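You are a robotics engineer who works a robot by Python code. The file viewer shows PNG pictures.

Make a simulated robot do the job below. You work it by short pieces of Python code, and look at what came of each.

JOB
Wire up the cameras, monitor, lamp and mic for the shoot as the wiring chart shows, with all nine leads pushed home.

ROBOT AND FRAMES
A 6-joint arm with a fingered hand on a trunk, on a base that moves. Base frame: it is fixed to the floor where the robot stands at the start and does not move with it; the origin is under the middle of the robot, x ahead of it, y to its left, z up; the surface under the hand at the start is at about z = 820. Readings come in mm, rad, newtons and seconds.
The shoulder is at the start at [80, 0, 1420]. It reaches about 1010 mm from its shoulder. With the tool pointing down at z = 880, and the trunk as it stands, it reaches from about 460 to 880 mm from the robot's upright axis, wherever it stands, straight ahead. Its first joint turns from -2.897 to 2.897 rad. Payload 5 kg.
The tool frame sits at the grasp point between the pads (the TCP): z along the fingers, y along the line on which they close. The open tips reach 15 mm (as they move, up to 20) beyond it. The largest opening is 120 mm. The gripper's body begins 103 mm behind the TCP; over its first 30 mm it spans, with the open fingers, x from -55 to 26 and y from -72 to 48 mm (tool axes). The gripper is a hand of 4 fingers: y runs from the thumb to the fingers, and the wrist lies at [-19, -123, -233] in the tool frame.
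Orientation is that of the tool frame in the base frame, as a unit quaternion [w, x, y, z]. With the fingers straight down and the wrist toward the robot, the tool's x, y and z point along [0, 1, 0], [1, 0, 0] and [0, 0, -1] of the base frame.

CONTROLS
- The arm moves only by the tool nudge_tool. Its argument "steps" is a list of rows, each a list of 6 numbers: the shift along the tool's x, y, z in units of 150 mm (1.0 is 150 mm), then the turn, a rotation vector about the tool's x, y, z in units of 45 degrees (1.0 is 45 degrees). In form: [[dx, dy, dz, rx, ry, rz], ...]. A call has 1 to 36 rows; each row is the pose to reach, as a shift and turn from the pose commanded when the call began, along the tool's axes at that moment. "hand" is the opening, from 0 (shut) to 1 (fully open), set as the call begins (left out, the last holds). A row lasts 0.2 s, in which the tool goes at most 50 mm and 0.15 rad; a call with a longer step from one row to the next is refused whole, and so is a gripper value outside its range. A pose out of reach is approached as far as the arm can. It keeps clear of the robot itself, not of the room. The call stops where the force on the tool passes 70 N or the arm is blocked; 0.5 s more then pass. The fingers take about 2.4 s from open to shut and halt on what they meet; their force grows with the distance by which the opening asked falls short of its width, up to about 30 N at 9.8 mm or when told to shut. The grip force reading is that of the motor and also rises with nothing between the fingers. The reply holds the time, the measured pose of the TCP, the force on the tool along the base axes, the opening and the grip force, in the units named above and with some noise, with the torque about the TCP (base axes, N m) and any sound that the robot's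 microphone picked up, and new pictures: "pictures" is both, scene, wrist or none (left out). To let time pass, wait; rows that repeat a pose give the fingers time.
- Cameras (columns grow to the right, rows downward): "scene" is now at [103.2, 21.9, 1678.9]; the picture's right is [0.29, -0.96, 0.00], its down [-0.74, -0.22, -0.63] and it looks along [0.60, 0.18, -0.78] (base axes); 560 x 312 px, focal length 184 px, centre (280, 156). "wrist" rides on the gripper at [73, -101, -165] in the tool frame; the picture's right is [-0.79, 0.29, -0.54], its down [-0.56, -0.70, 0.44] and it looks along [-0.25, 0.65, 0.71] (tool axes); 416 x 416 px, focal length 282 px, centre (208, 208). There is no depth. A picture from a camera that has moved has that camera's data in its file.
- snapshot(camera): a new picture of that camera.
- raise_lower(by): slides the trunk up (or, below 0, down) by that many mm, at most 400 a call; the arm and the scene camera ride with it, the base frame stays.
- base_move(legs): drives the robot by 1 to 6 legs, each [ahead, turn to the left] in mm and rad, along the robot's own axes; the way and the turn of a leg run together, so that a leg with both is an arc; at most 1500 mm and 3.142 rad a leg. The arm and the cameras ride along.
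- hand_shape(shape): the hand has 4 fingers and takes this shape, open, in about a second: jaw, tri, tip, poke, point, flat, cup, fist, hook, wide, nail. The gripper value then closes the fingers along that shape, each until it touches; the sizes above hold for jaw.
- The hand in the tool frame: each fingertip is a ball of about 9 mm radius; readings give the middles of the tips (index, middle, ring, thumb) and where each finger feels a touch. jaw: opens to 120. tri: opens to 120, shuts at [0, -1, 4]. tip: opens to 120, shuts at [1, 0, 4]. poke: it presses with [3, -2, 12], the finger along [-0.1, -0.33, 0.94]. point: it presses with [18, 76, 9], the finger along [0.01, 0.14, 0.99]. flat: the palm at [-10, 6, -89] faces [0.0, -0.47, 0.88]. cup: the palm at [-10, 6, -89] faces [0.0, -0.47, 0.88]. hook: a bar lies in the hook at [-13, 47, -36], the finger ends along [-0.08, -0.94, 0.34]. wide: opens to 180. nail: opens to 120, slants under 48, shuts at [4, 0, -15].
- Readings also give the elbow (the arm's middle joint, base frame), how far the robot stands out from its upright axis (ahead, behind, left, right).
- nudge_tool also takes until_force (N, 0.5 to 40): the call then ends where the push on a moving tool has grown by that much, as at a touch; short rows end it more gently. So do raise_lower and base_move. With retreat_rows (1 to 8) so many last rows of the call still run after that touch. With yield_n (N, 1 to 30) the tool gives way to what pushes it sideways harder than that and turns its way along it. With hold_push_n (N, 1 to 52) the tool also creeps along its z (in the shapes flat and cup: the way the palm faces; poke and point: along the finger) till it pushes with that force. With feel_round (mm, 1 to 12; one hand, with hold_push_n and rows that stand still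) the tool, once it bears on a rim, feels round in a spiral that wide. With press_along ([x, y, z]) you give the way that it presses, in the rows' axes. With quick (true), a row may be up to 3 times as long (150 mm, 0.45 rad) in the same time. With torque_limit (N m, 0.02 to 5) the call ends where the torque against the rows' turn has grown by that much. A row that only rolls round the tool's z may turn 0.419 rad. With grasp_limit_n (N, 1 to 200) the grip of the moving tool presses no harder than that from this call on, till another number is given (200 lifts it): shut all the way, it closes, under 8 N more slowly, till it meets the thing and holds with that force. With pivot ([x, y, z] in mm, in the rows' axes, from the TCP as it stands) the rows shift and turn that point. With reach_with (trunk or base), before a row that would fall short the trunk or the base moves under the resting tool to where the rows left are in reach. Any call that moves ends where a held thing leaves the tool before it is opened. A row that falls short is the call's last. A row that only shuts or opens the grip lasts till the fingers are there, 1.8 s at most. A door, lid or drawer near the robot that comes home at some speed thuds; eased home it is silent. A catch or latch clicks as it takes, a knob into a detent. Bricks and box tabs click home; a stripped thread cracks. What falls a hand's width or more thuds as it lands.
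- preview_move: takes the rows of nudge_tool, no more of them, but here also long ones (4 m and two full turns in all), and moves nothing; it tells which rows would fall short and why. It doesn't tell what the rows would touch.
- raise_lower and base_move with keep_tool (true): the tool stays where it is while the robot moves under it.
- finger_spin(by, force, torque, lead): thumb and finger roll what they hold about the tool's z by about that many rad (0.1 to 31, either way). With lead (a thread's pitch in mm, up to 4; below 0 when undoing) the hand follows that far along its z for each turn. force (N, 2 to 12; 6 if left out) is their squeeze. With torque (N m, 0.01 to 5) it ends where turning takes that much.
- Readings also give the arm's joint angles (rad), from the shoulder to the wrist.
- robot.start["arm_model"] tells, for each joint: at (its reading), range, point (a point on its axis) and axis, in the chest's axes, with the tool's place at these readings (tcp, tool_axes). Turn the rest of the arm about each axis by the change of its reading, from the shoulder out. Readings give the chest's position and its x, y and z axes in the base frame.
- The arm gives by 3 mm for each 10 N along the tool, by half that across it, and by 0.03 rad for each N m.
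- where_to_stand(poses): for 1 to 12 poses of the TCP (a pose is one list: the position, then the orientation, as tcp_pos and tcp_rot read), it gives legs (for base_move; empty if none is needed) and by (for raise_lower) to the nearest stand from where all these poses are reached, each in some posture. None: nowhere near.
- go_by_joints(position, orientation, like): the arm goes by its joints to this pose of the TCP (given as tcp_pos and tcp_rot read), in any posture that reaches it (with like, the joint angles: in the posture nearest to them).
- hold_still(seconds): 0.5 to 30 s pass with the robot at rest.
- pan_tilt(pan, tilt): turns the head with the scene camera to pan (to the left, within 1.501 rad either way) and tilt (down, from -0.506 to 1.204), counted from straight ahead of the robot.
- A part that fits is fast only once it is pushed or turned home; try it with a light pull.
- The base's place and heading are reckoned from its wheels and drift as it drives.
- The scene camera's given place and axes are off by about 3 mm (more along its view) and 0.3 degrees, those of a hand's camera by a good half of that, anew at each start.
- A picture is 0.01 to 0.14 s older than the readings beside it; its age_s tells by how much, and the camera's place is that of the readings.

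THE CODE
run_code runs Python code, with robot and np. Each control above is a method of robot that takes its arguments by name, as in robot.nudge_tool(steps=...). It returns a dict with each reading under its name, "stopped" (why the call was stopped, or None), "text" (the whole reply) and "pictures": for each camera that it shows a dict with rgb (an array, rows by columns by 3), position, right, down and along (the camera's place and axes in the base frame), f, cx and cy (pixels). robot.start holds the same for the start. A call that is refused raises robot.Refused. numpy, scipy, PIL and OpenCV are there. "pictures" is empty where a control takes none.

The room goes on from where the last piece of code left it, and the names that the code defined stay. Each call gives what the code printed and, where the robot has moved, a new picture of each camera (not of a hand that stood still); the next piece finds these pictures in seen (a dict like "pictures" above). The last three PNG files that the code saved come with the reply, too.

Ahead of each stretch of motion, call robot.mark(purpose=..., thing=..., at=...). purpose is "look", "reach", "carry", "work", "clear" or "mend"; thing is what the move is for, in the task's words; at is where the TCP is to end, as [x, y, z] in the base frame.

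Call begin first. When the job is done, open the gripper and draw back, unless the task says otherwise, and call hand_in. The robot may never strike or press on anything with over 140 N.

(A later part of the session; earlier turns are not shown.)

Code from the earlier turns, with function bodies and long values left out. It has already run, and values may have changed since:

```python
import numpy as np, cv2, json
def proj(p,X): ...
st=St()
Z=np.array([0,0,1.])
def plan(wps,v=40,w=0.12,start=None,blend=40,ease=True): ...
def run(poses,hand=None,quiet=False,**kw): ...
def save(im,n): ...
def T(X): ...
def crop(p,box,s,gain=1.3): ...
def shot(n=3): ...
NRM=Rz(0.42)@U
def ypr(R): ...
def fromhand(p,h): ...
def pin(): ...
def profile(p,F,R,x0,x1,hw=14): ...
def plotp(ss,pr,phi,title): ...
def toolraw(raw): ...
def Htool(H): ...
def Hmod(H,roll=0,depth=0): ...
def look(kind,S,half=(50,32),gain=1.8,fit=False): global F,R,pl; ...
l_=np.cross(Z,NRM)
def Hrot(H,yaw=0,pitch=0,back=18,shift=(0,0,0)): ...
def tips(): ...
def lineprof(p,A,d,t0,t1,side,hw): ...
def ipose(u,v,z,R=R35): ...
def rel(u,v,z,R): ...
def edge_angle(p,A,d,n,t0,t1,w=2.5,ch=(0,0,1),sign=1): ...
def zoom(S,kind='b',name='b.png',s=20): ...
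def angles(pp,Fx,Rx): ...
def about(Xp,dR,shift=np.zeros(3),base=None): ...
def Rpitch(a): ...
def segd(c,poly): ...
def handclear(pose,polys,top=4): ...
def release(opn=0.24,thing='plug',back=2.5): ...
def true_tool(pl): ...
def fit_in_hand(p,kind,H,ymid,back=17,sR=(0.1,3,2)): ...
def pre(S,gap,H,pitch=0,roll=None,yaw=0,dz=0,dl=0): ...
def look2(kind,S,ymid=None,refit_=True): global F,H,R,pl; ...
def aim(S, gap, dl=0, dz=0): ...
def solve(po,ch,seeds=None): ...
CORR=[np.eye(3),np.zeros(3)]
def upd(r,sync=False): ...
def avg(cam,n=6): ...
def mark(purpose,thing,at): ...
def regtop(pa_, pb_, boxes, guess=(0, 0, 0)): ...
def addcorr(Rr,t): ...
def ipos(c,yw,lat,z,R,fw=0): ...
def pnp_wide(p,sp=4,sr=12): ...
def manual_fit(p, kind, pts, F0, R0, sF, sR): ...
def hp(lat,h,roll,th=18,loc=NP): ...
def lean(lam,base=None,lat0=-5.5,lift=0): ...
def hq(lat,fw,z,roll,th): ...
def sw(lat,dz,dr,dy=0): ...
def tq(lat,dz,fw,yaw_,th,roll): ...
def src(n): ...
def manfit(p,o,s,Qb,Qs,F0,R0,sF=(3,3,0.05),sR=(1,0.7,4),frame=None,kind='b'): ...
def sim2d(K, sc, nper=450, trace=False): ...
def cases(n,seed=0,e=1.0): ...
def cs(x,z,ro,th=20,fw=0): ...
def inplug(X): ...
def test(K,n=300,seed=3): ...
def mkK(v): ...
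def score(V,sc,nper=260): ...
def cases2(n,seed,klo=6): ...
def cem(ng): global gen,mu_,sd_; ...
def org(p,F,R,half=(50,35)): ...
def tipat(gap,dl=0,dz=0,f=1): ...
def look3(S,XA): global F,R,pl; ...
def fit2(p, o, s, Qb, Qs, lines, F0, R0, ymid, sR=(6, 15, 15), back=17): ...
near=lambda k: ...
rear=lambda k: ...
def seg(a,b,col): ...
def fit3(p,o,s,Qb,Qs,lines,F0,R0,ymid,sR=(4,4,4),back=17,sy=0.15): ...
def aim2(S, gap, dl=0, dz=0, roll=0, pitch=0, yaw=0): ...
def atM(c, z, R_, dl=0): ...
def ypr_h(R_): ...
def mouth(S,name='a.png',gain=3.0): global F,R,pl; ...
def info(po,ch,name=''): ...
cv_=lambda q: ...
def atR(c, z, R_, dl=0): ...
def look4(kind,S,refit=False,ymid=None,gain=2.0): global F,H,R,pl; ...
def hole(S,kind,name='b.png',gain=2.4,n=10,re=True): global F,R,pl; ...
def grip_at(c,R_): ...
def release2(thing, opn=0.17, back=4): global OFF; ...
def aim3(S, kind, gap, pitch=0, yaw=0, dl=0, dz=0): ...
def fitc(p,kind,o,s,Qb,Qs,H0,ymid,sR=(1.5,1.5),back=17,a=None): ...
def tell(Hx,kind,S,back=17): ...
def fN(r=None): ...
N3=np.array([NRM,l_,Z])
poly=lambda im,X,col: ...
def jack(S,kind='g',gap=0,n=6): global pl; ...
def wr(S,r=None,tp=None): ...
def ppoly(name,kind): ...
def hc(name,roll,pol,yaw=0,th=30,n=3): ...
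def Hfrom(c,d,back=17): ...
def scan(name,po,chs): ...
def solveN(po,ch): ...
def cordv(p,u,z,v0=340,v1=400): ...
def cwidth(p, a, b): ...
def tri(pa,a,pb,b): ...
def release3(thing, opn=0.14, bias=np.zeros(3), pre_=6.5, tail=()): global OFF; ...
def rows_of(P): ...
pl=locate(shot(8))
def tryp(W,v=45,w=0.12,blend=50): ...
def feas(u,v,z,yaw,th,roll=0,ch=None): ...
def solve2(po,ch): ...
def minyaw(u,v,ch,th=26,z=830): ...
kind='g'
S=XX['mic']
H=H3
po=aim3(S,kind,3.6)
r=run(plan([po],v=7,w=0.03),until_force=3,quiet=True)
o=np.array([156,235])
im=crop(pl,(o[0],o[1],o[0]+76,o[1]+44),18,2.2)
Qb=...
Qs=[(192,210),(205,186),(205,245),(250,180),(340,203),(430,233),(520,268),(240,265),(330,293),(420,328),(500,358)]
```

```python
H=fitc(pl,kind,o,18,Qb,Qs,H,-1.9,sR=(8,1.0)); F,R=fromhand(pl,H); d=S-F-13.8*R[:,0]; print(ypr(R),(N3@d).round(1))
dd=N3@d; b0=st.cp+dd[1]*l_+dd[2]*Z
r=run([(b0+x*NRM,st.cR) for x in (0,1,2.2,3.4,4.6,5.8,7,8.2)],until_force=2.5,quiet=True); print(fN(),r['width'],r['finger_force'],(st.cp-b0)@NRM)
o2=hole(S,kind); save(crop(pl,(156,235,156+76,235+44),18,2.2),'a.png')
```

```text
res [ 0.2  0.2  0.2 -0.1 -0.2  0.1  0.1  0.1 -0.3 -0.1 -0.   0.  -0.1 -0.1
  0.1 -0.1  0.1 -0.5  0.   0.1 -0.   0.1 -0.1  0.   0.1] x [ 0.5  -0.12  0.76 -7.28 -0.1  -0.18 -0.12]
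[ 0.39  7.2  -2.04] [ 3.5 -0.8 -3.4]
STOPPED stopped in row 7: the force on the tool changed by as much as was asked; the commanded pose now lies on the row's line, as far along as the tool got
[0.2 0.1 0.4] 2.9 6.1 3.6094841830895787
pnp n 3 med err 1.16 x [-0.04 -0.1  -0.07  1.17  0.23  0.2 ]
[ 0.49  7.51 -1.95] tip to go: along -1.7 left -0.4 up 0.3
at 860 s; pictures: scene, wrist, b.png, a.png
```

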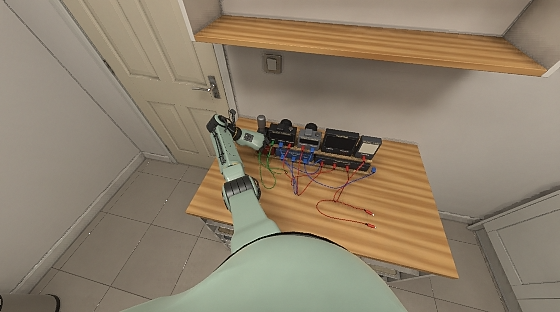

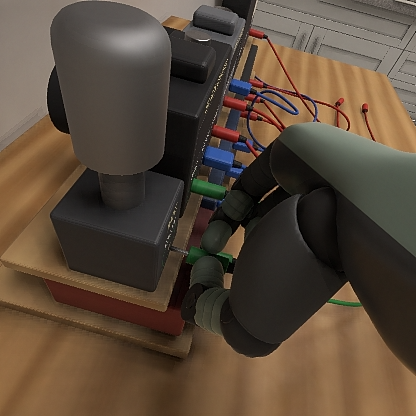

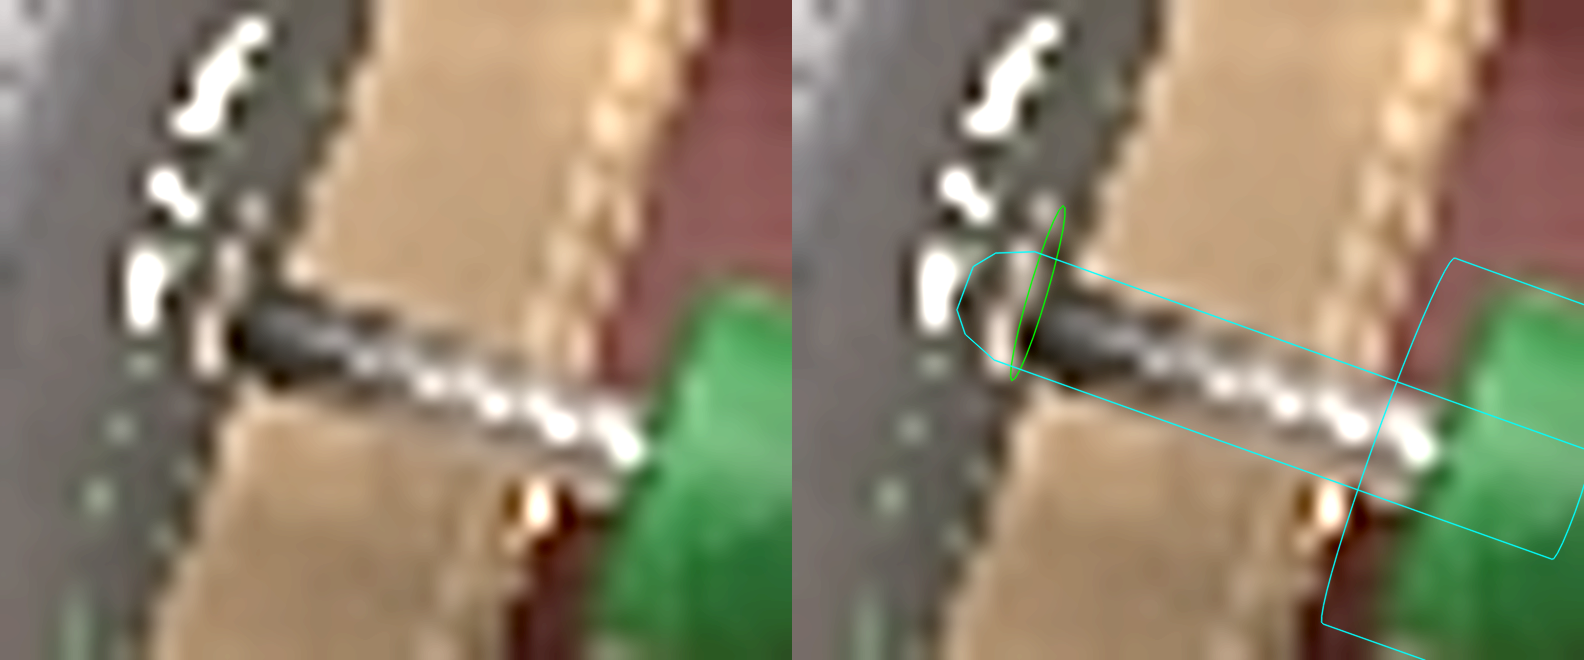

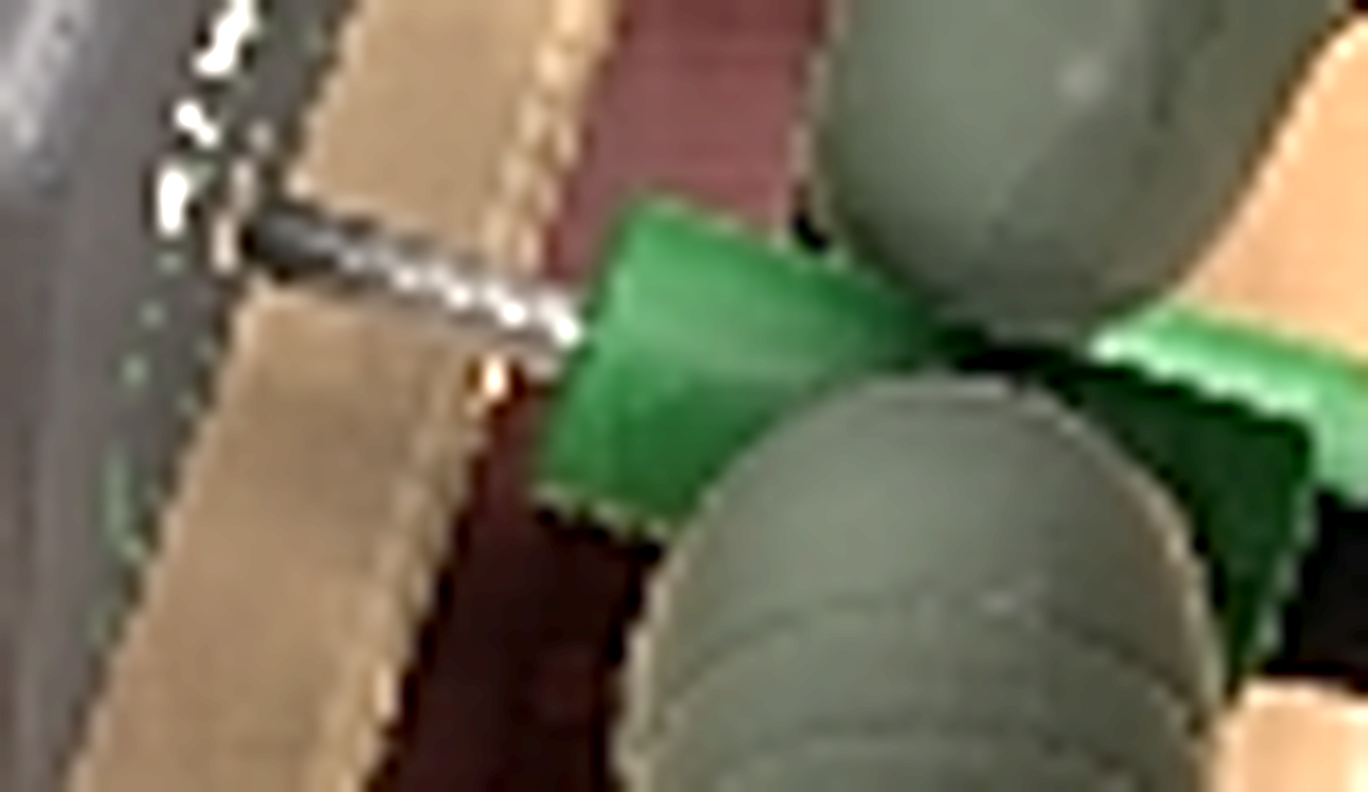

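```python
mark('mend','green plug into MIC OUT',st.cp+10*NRM)
r=run([(st.cp-1.5*NRM+0.3*Z,st.cR)],quiet=True); print(fN(),r['width'],r['finger_force'])
o2=hole(S,kind,n=14); save(crop(pl,(156,235,156+76,235+44),18,2.2),'a.png'); print(o2, proj(pl,S), T(st.p), st.r['fingertips'])
```

```text
[0.5 0.5 0.3] 3.8 4.1
pnp n 4 med err 0.4 x [-0.27 -0.01 -0.14  1.38  1.27  0.87]
[ 0.56  7.4  -1.95] tip to go: along 0.7 left 0.1 up 0.9
[155 232] [165.94 245.18] [880.37 640.14 910.5 ] [[5.4, 9.1, -13.9], [-10.7, -4.6, -67.5], [-32.2, -6.4, -75.1], [3.1, -14.8, -16.8]]
at 860 s; pictures: scene, wrist, b.png, a.png
```

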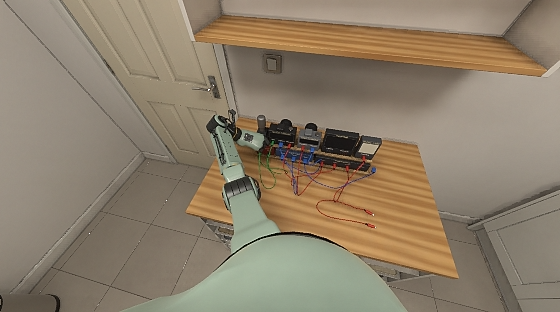

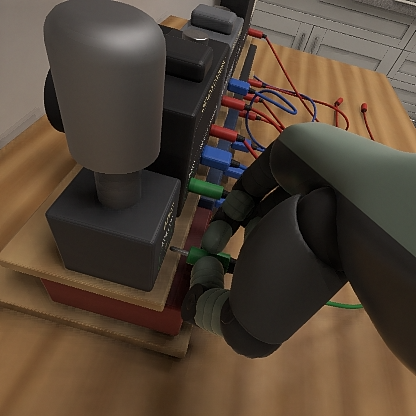

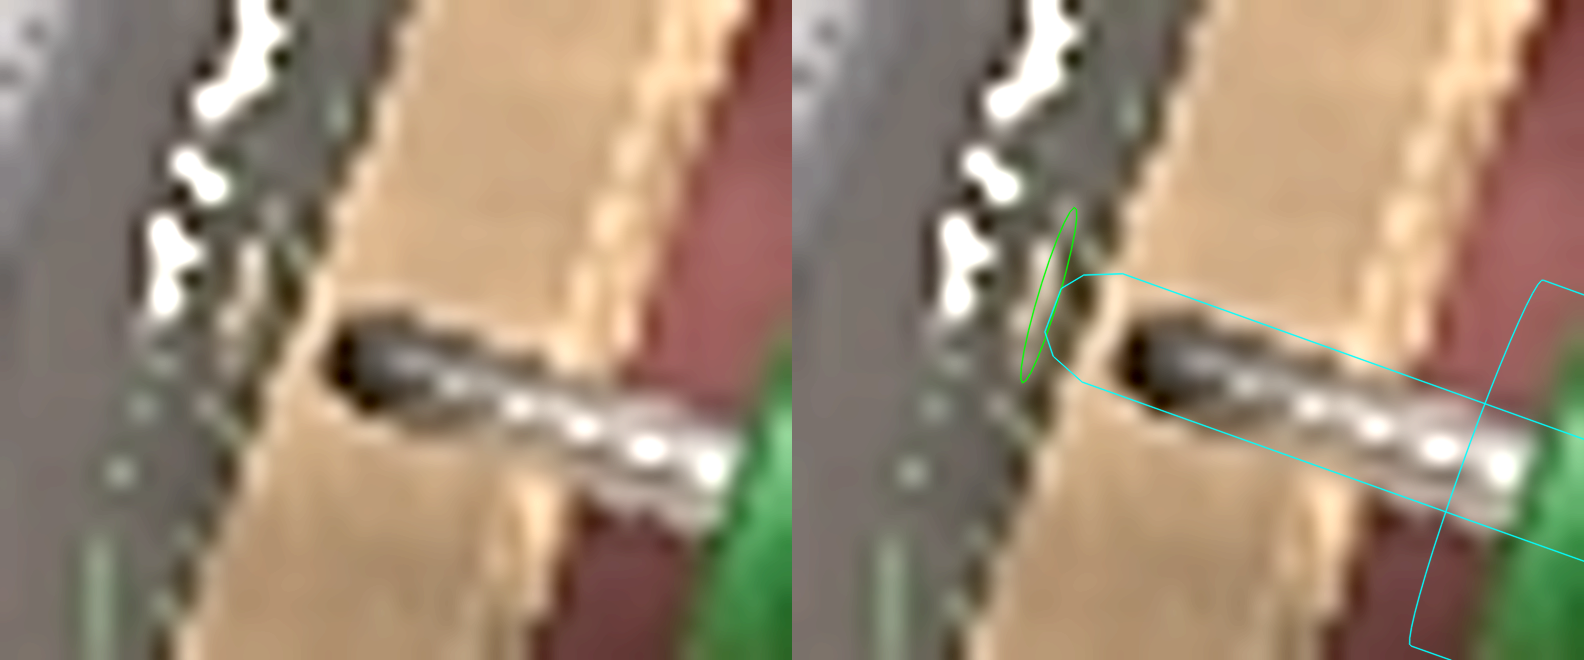

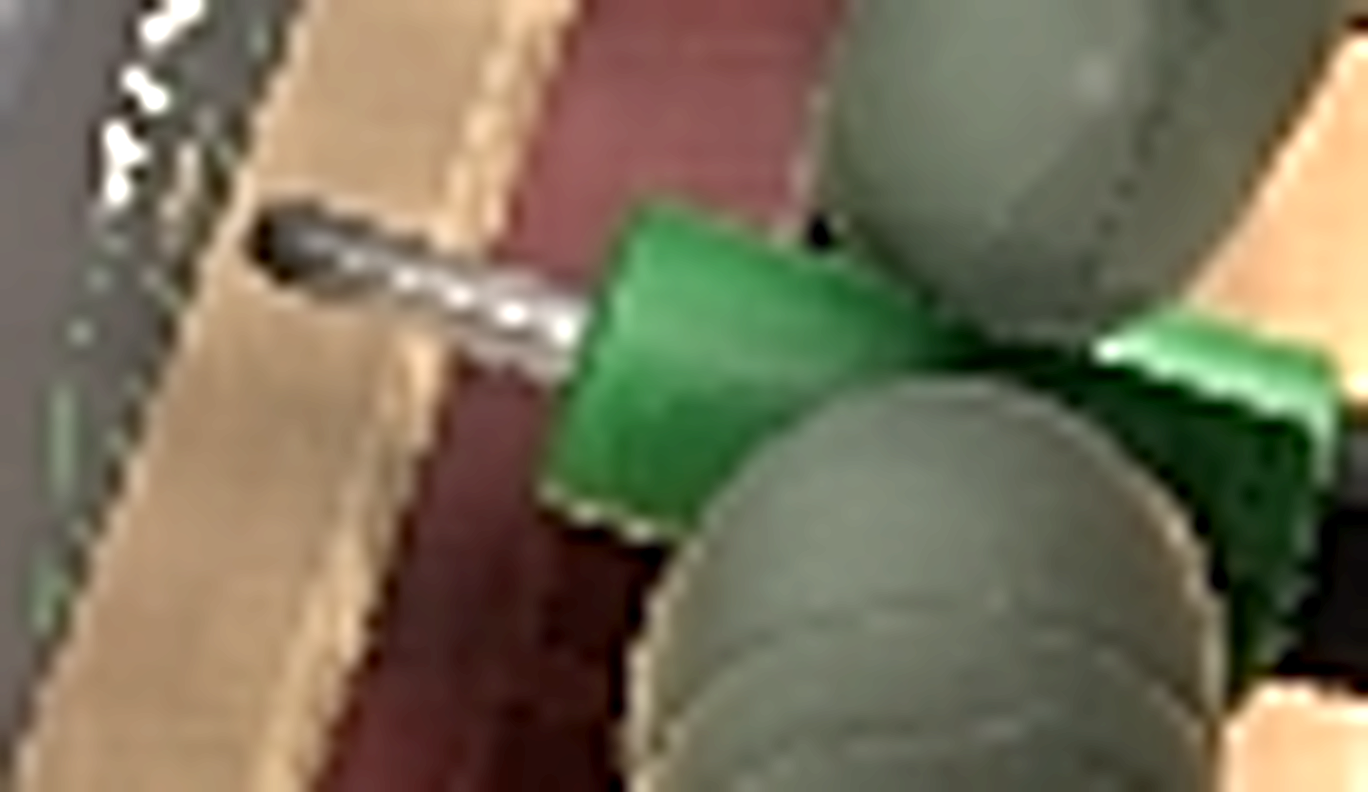

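```python
o=np.array([156,235])
Qb=[(660,200),(740,226),(810,252),(1110,362),(1290,422),(632,215),(605,280),(558,405),(545,470),(580,497),(640,518),(690,534),(1318,450),(1280,610)]
Qs=[(240,235),(255,210),(255,268),(300,200),(390,222),(480,255),(570,290),(290,286),(380,312),(470,345),(550,372)]
HH={}
for sR in ((8,8),(8,1.5),(8,0.5)):
    H4=fitc(pl,kind,o,18,Qb,Qs,H,-1.9,sR=sR); t=Htool(H4); F,R=fromhand(pl,H4); dv=F-pl['position']; d=S-F-13.8*R[:,0]; HH[sR]=H4
    print(sR,(t[0]-17*t[1][:,0]).round(1),t[1][:,0].round(3),'a',round(dv@R[:,0]/np.linalg.norm(dv),3),ypr(R),'to go',(N3@d).round(1))
print('view',(N3@(dv/np.linalg.norm(dv))).round(2))
```

```text
res [ 0.2  0.2  0.2 -0.2 -0.1 -0.  -0.   0.2 -0.1 -0.1 -0.1 -0.1 -0.1 -0.2
 -0.1 -0.4  0.1 -0.3  0.2  0.1 -0.1  0.2 -0.1  0.1  0. ] x [-1.8   0.44  0.27  0.74  0.44 -0.36 -0.24]
(8, 8) [ -0.6  -1.9 -11.8] [ 0.95 -0.09  0.3 ] a -0.071 [ 0.97  6.65 -2.  ] to go [ 2.5 -0.3  0.8]
res [ 0.2  0.2  0.1 -0.2 -0.1 -0.   0.   0.2 -0.1 -0.1 -0.1 -0.1 -0.1 -0.2
 -0.1 -0.4  0.1 -0.3  0.2  0.1 -0.1  0.2 -0.1  0.1  0. ] x [-1.79  0.37  0.16  1.09  0.2  -0.35 -0.24]
(8, 1.5) [ -0.6  -1.9 -11.7] [ 0.95 -0.08  0.3 ] a -0.064 [ 0.72  6.31 -1.97] to go [ 2.4 -0.1  1. ]
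res [ 0.1  0.2  0.1 -0.2 -0.1 -0.   0.   0.2 -0.1 -0.1 -0.1 -0.1 -0.1 -0.2
 -0.1 -0.4  0.1 -0.3  0.2  0.1 -0.1  0.2 -0.1  0.1  0. ] x [-1.78  0.31  0.08  1.34  0.03 -0.34 -0.24]
(8, 0.5) [ -0.6  -1.9 -11.7] [ 0.95 -0.08  0.31] a -0.059 [ 0.55  6.07 -1.95] to go [ 2.4 -0.1  1.1]
view [ 0.03 -0.54 -0.84]
at 860 s; pictures: none, as the robot has not moved
```

```python
H=HH[(8,1.5)]; b0=st.cp+1.8*Z-0.1*l_
mark('work','green plug into MIC OUT',b0+16*NRM)
r=run([(b0+x*NRM,st.cR) for x in (0,1,2,3,4,5,6.2)],until_force=2.2,quiet=True); print(fN(),r['width'],r['finger_force'],(st.cp-b0)@NRM)
o2=hole(S,kind); save(crop(pl,(156,235,156+76,235+44),18,2.2),'a.png')
```

```text
STOPPED stopped in row 7: the force on the tool changed by as much as was asked; the commanded pose now lies on the row's line, as far along as the tool got
[-0.   0.1 -0.5] 3.4 5.6 4.1141911482066975
pnp n 1 med err 0.17 x [ 0.05  0.26 -0.38  5.12  0.63  0.84]
[ 0.6   6.27 -1.78] tip to go: along -1.5 left -1.5 up -0.5
at 862 s; pictures: scene, wrist, b.png, a.png
```

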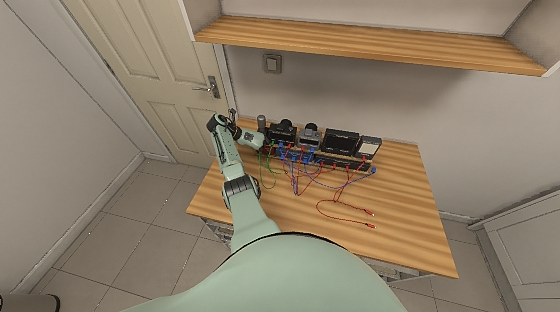

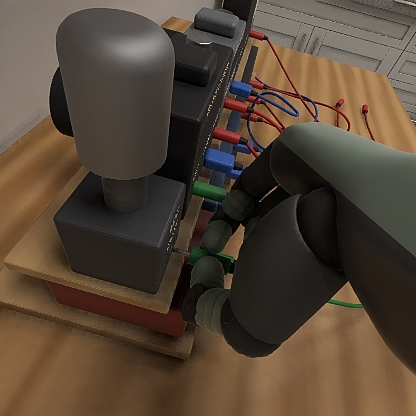

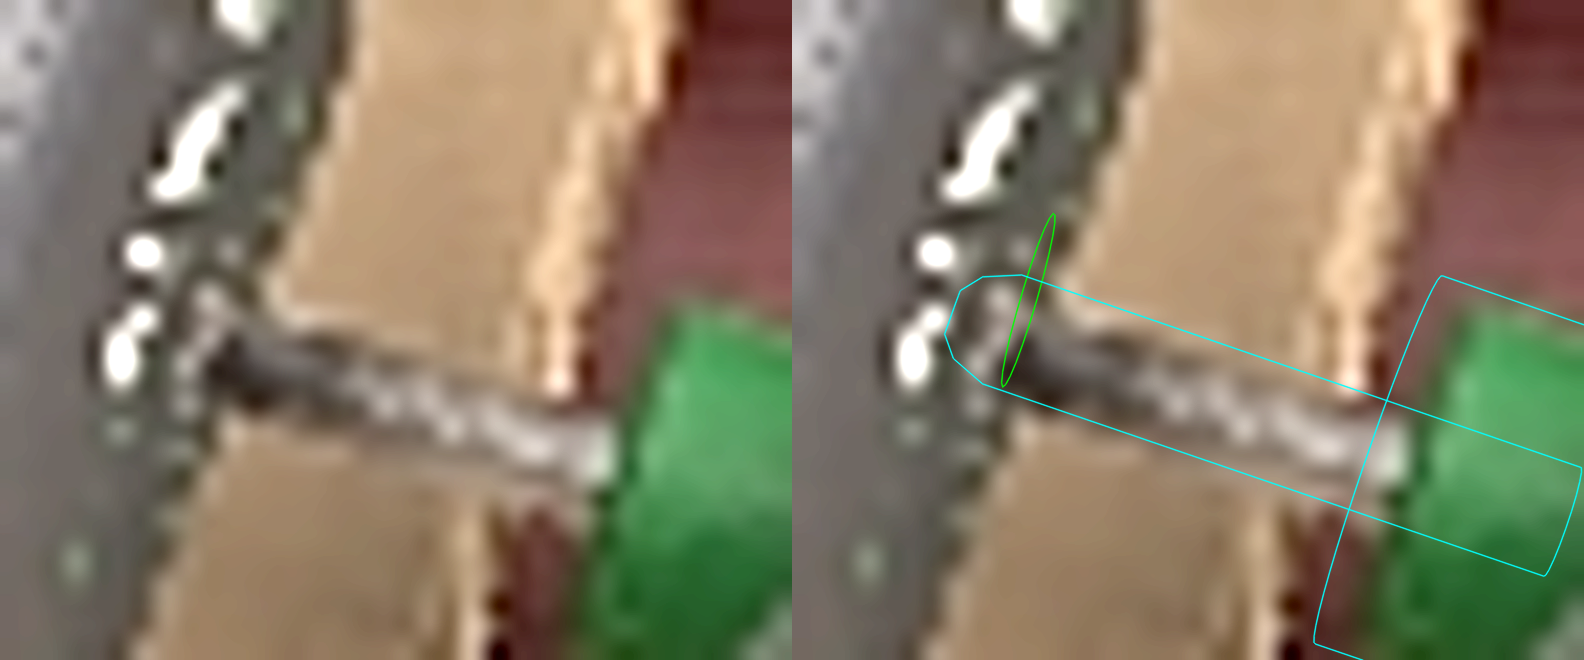

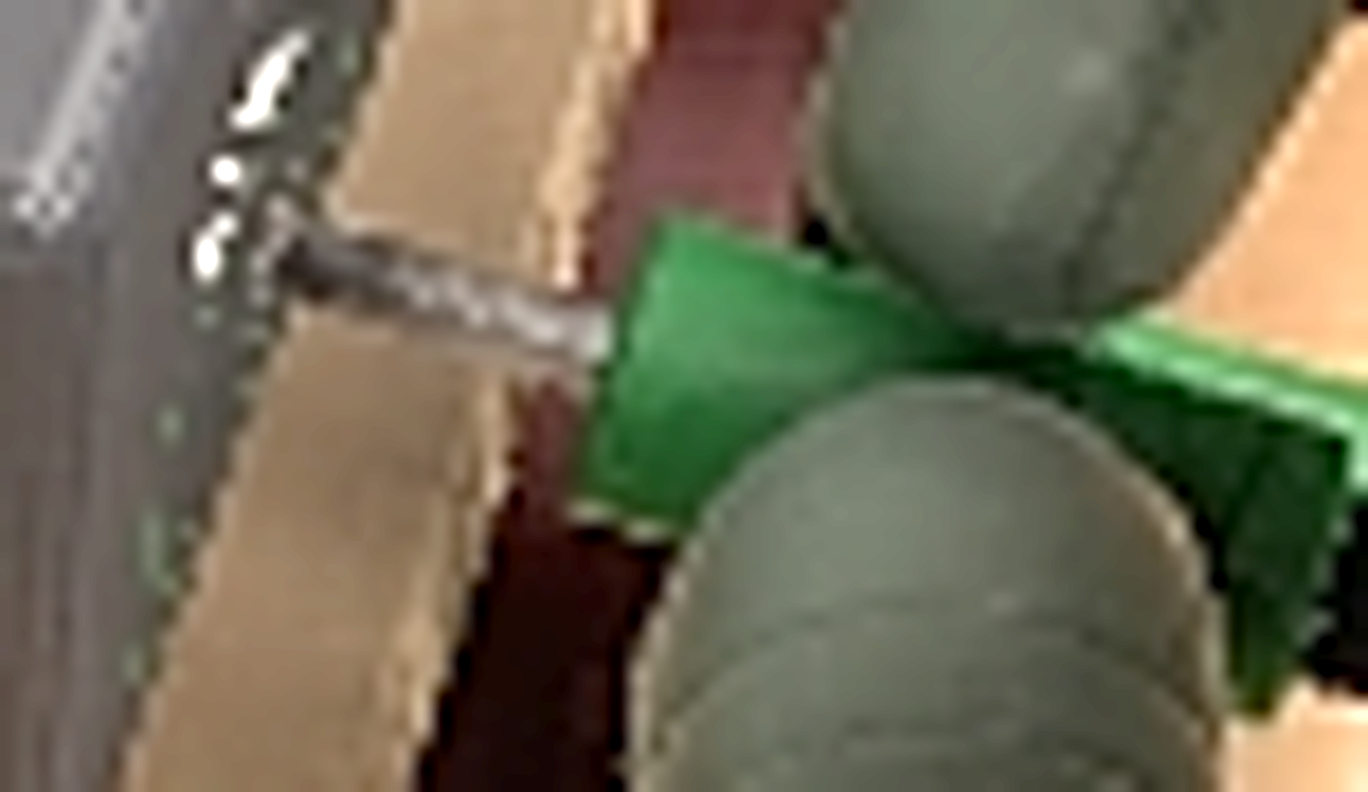

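```python
mark('mend','green plug into MIC OUT',st.cp+12*NRM)
c_try2=st.cp.copy()
r=run([(st.cp-1.2*NRM,st.cR),(st.cp-1.4*NRM-1.7*l_-1.5*Z,st.cR)],quiet=True); print(fN(),r['width'],r['finger_force'])
o2=hole(S,kind,n=14); save(crop(pl,(156,235,156+76,235+44),18,2.2),'a.png'); print(o2, proj(pl,S), T(st.p),T(st.cp), st.r['fingertips'],st.r['touch'])
```

```text
[-0.1 -0.2  0.1] 3.3 4.0
pnp n 2 med err 0.24 x [-0.42 -0.14  0.13 -0.89  1.09 -3.  ]
[ 0.49  6.28 -2.11] tip to go: along 0.5 left 2.2 up -0.2
[157 236] [167.57 249.85] [882.69 638.5  911.8 ] [883.94 639.13 912.  ] [[4.3, 10.4, -14.2], [-10.8, -3.7, -66.0], [-33.1, -5.9, -75.3], [3.1, -14.8, -16.8]] [[3.0, 3.4, -10.1], None, None, [1.6, -8.0, -8.4]]
at 863 s; pictures: scene, wrist, b.png, a.png
```

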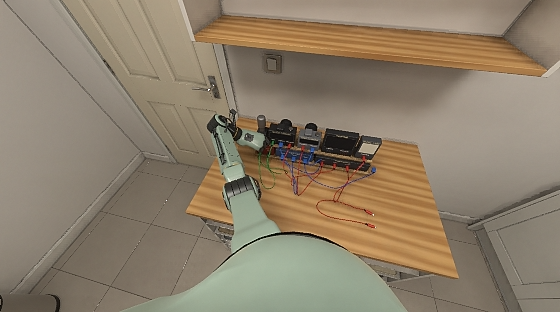

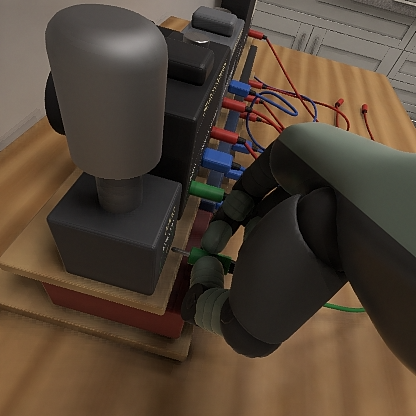

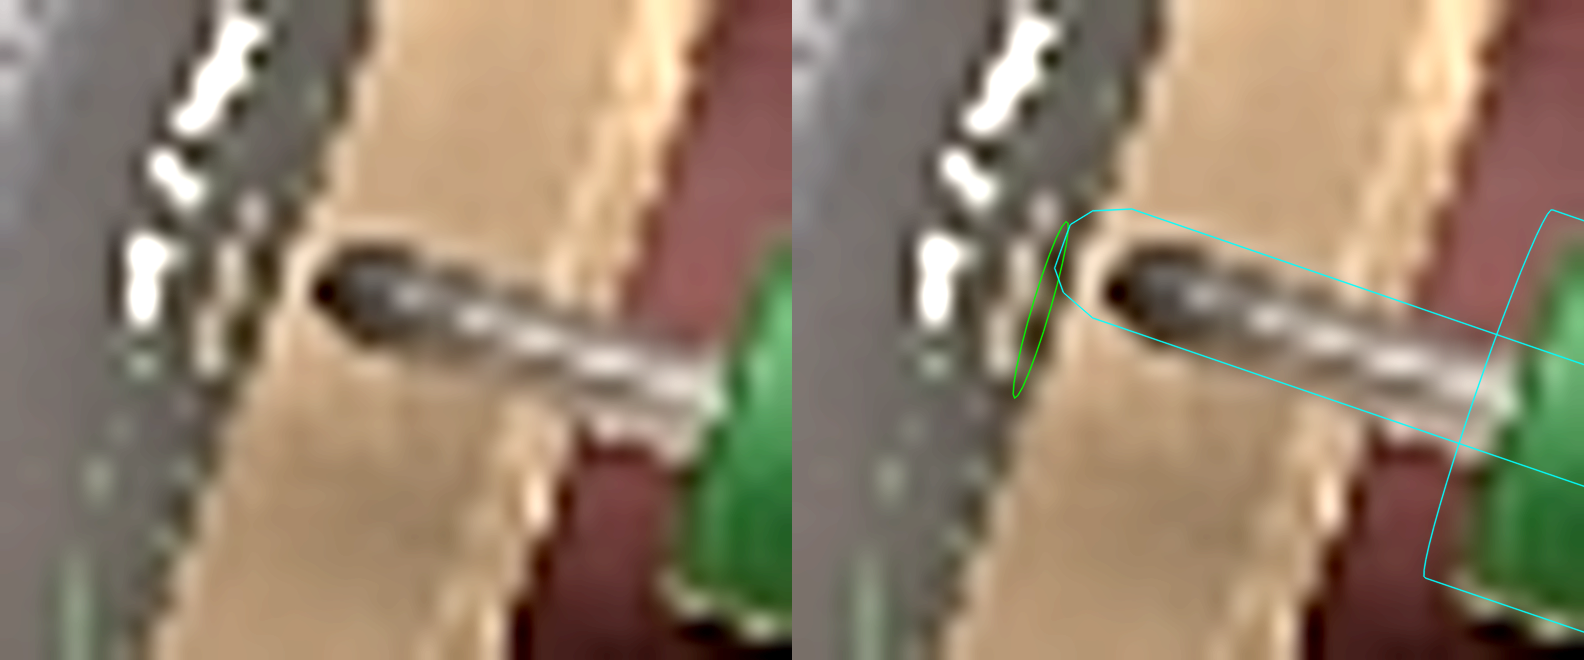

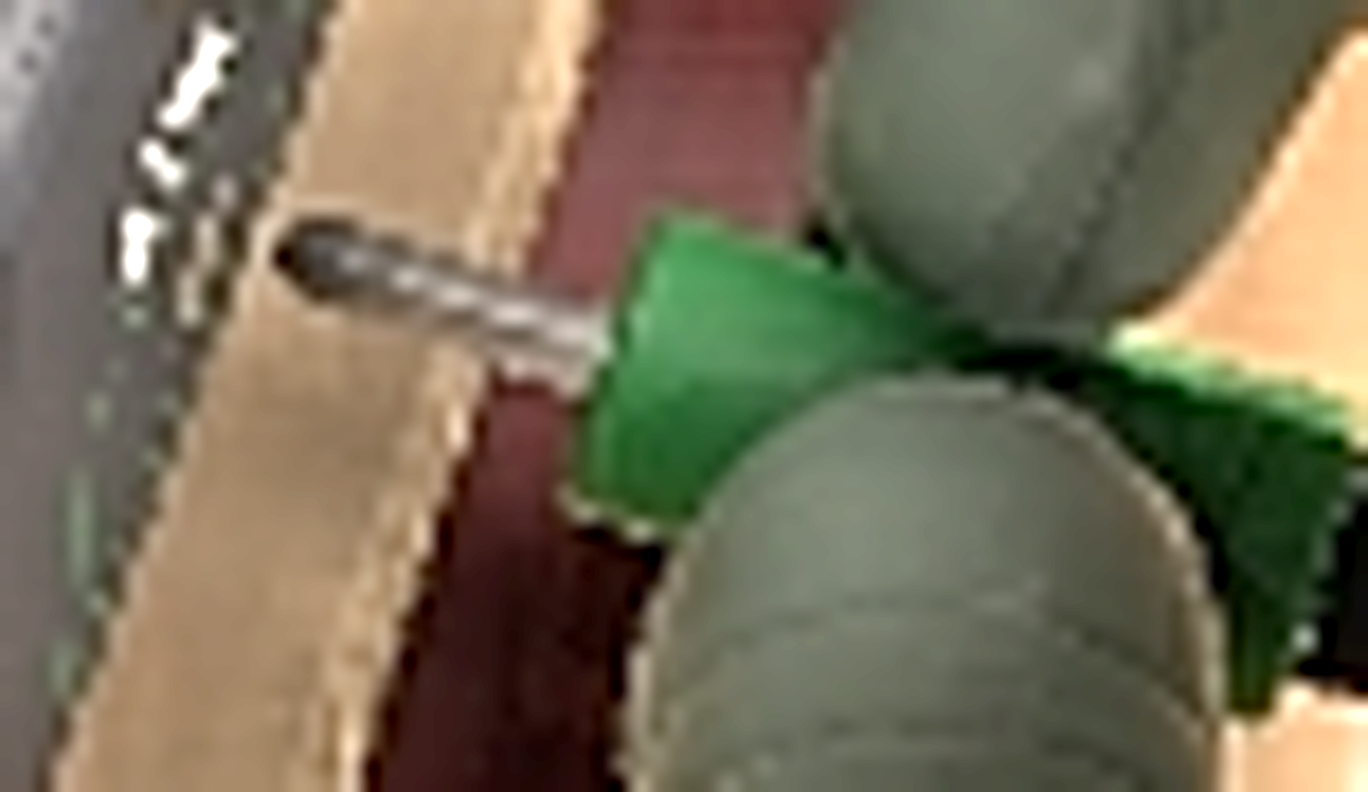

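```python
b0=st.cp+0.2*l_-0.3*Z
mark('work','green plug into MIC OUT',b0+16*NRM)
r=run([(b0+x*NRM,st.cR) for x in (0.6,1.4,2.1,2.8,3.5,4.2)],until_force=2.0,quiet=True); print(fN(),r['width'],r['finger_force'],(st.cp-b0)@NRM,T(st.p))
o2=hole(S,kind); save(crop(pl,(156,235,156+76,235+44),18,2.2),'a.png')
```

```text
STOPPED stopped in row 5: the force on the tool changed by as much as was asked; the commanded pose now lies on the row's line, as far along as the tool got
[-1.6  0.3 -0.1] 3.0 4.9 0.6485073956943403 [884.59 637.73 911.2 ]
pnp n 2 med err 1.43 x [ 0.51 -0.1   0.01  0.24 -1.84  4.94]
[ 0.88  6.35 -1.96] tip to go: along -1.1 left 0.2 up 1.0
at 864 s; pictures: scene, wrist, b.png, a.png
```

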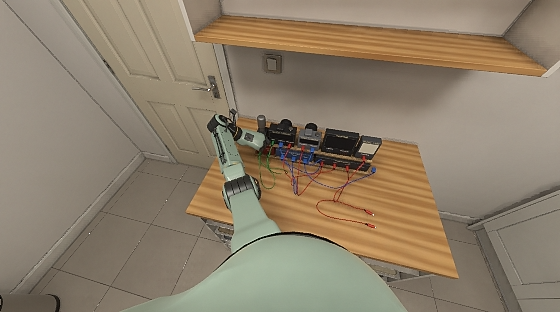

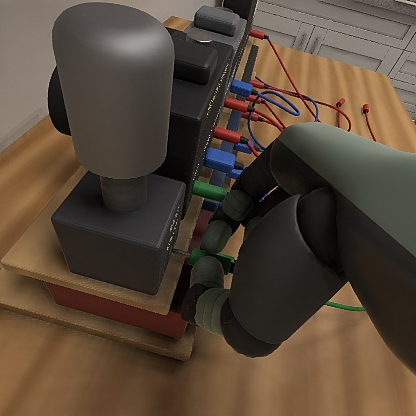

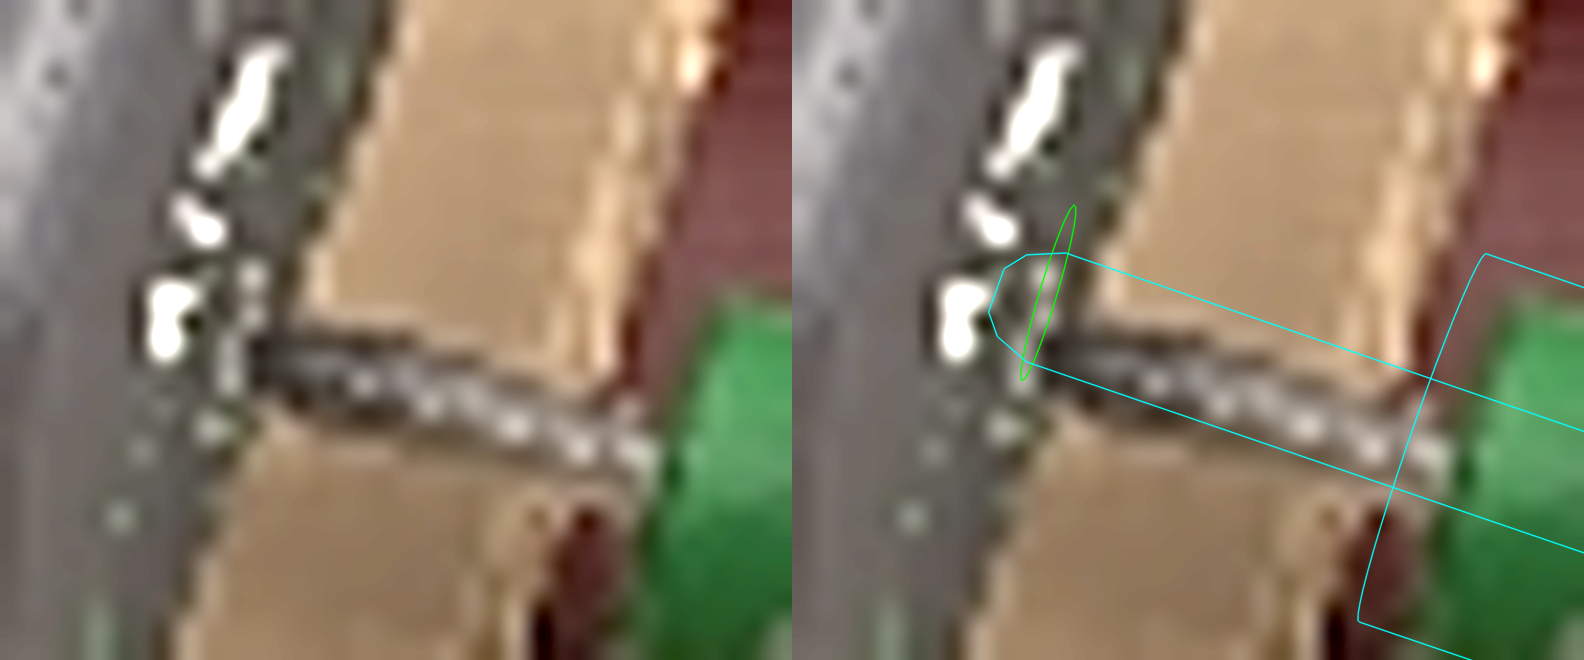

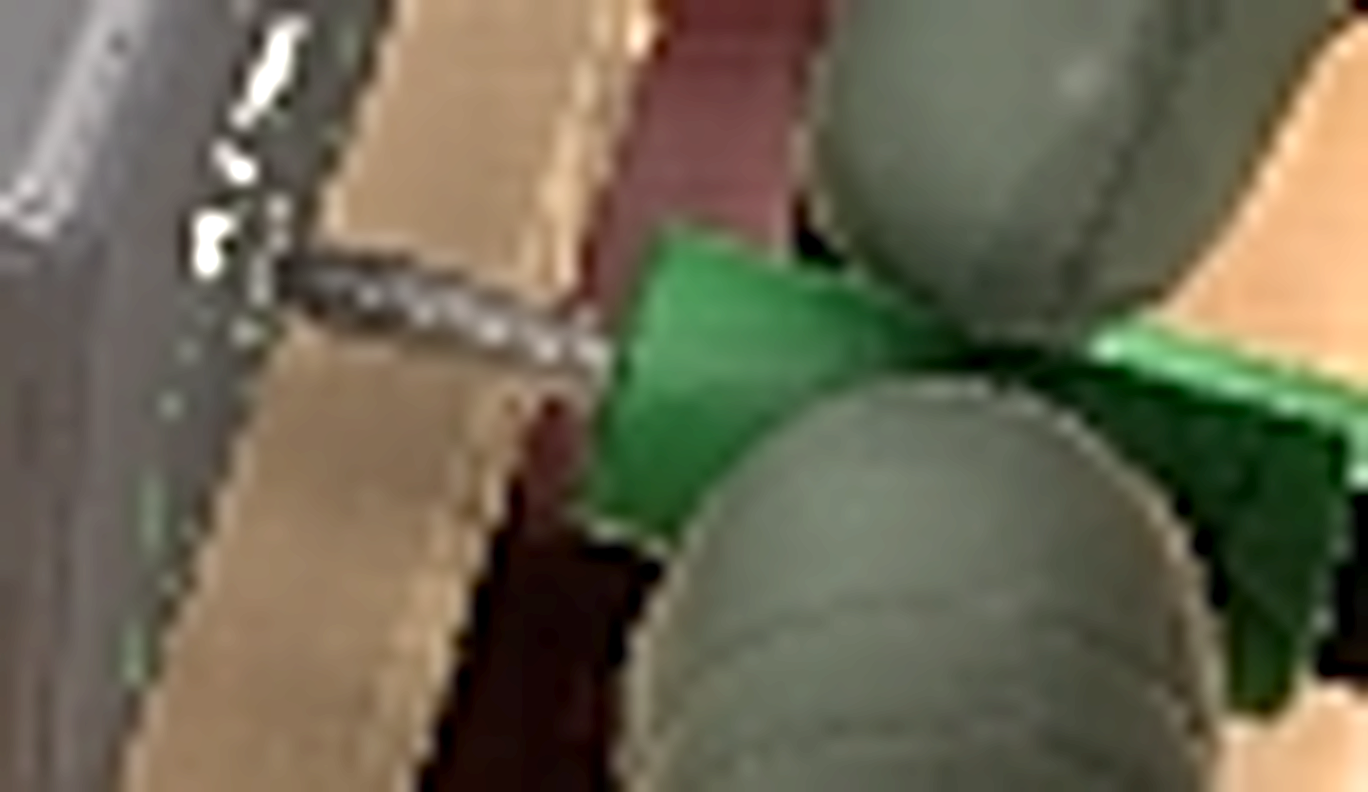

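```python
r=robot.hold_still(seconds=1.5); upd(r); f=CORR[0]@np.array(r['contact_force']); print((N3@f).round(2), (N3@(CORR[0]@np.array(r['ft_torque']))*1000).round(0), r['touch'], r['finger_force']); print(r['text'][:400])
```

```text
[-0.96  0.49 -0.4 ] [  2. -20.  20.] [[0.5, 2.5, -7.8], None, None, [2.3, -8.2, -9.1]] 3.7
clock: 865.9
tcp_pos: [949.7, 534.2, 911.2]
tcp_rot: [0.04, 0.973, -0.094, 0.208]
contact_force: [-0.9, 0.6, -0.4]
mean force: [-0.75, -0.08, -0.03]
ft_torque: [0.0, -0.02, 0.02]
width: 2.8
finger_force: 3.7
shape: nail
fingertips: [[4.9, 9.0, -13.5], [-10.9, -3.8, -66.3], [-33.3, -6.9, -75.1], [3.6, -15.0, -15.6]]
touch: [[0.5, 2.5, -7.8], -, -, [2.3, -8.2, -9.1]]
joint angles: [-0.614, 0.789, 0.
at 866 s; pictures: scene, wrist
```

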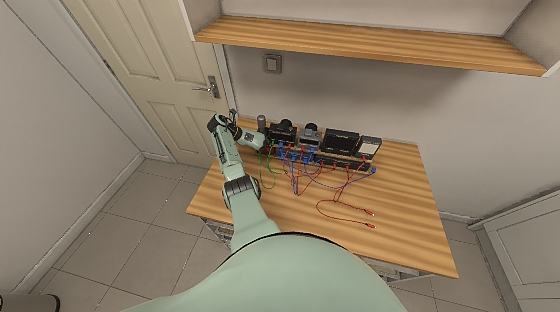

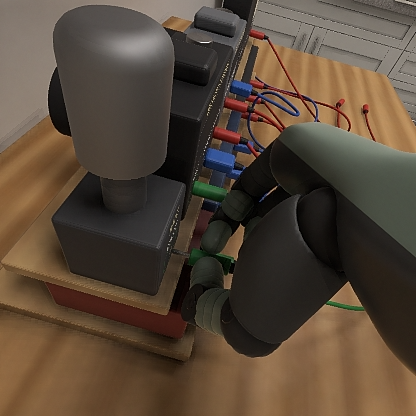

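```python
b0=st.cp.copy()
r=run([(b0+x*NRM+z*Z,st.cR) for x,z in ((0.4,0.6),(0.7,1.4),(1.0,2.2),(1.3,3.0),(1.8,3.2))],quiet=True); print(fN(),r['width'],r['finger_force'],T(st.p))
o2=hole(S,kind); save(crop(pl,(156,235,156+76,235+44),18,2.2),'a.png')
```

```text
[-1.3  0.2  0. ] 3.1 4.0 [886.94 638.32 914.5 ]
no matches
[ 0.64  6.37 -2.03] tip to go: along -2.2 left 0.4 up -3.5
at 867 s; pictures: scene, wrist, b.png, a.png
```

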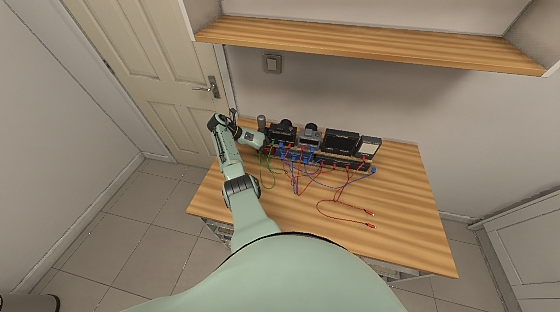

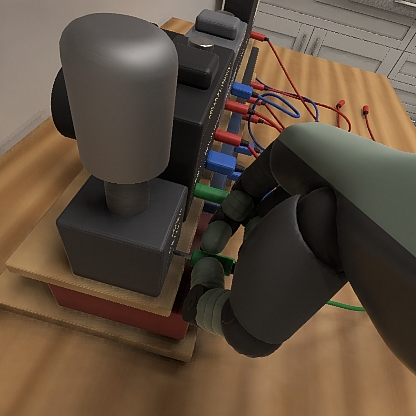

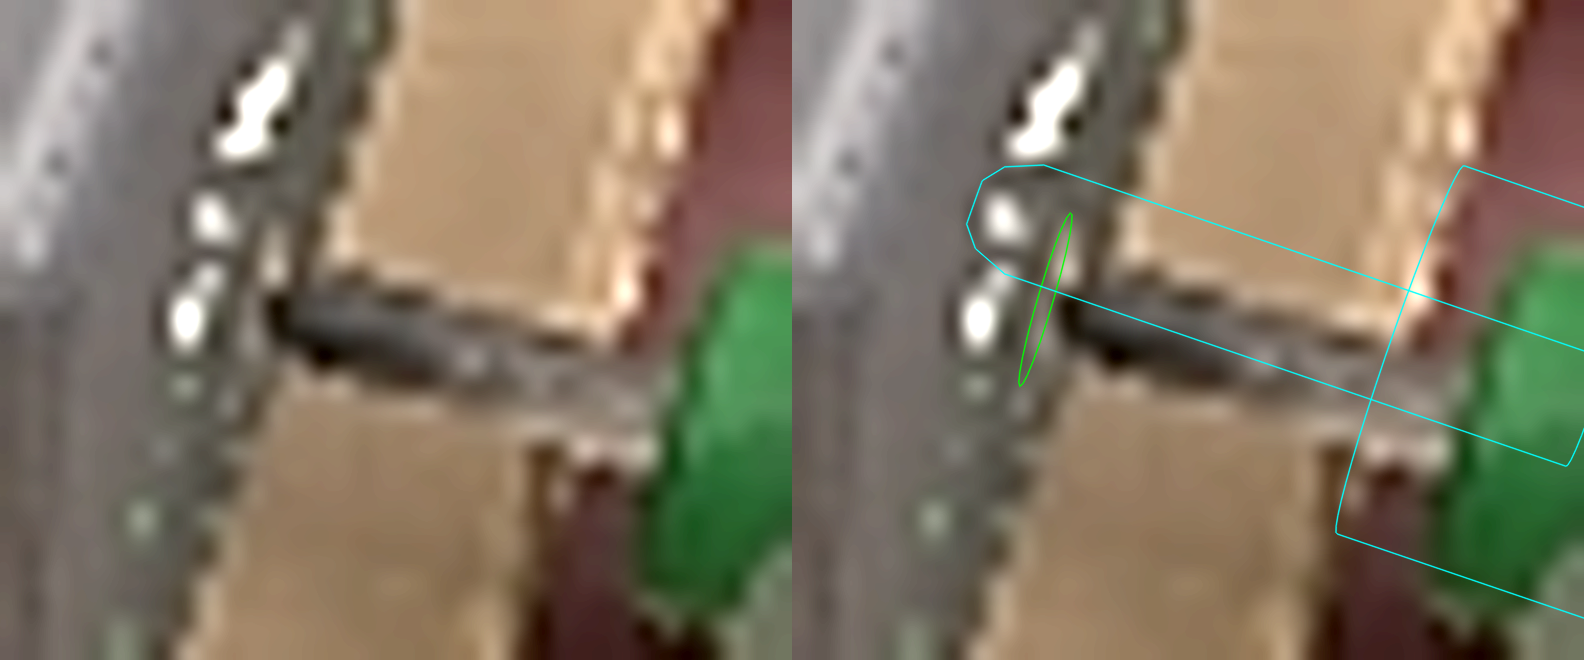

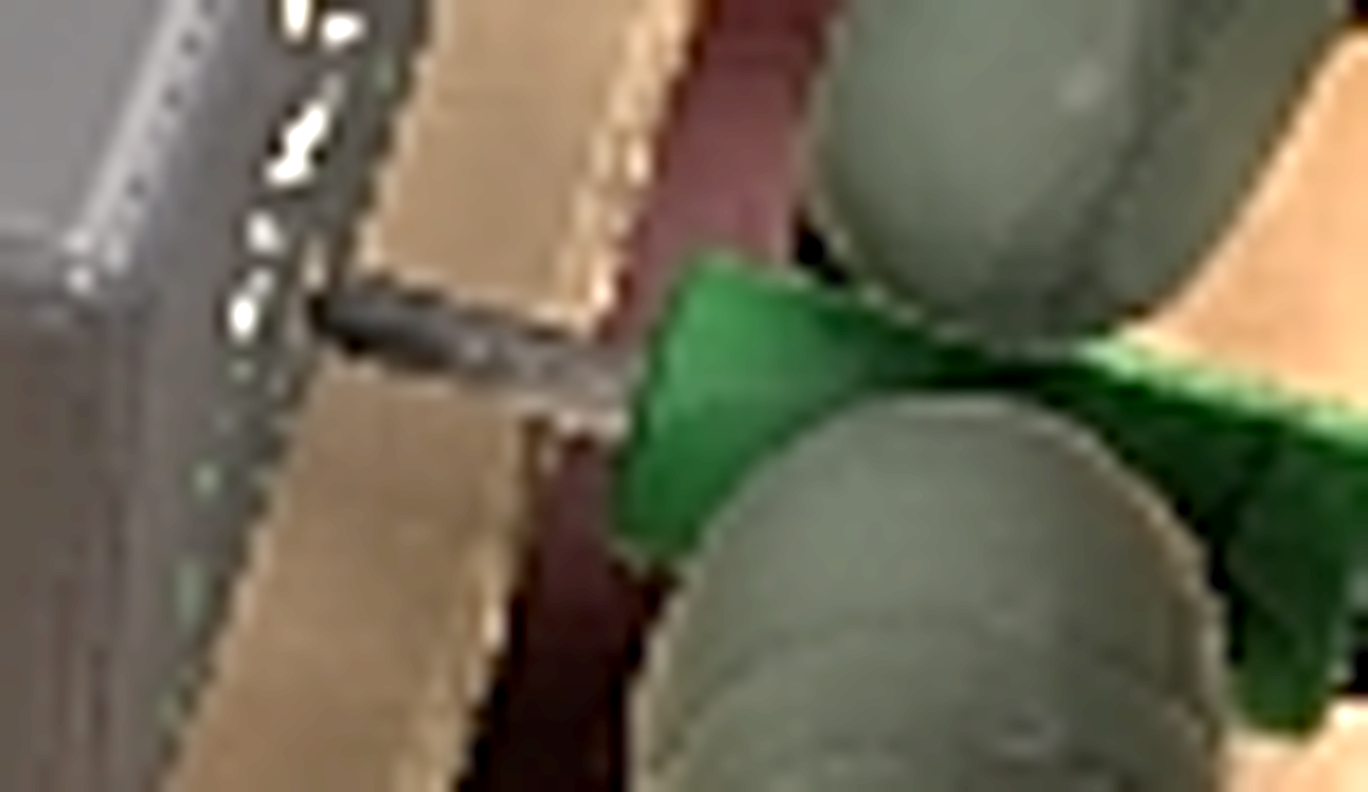

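```python
b0=st.cp.copy()
r=run([(b0+x*NRM+y*l_,st.cR) for x,y in ((0.1,1.2),(0.2,2.4),(0.3,2.4))],quiet=True); print(fN(),r['width'],r['finger_force'],T(st.p))
pa1=shot(8); im1=crop(pa1,(156,235,156+76,235+44),12,2.2); save(im1,'a.png'); print(r['text'].count('heard'))
```

```text
[-0.7  0.6 -0.2] 3.2 4.4 [886.11 640.13 914.1 ]
0
at 868 s; pictures: scene, wrist, a.png
```

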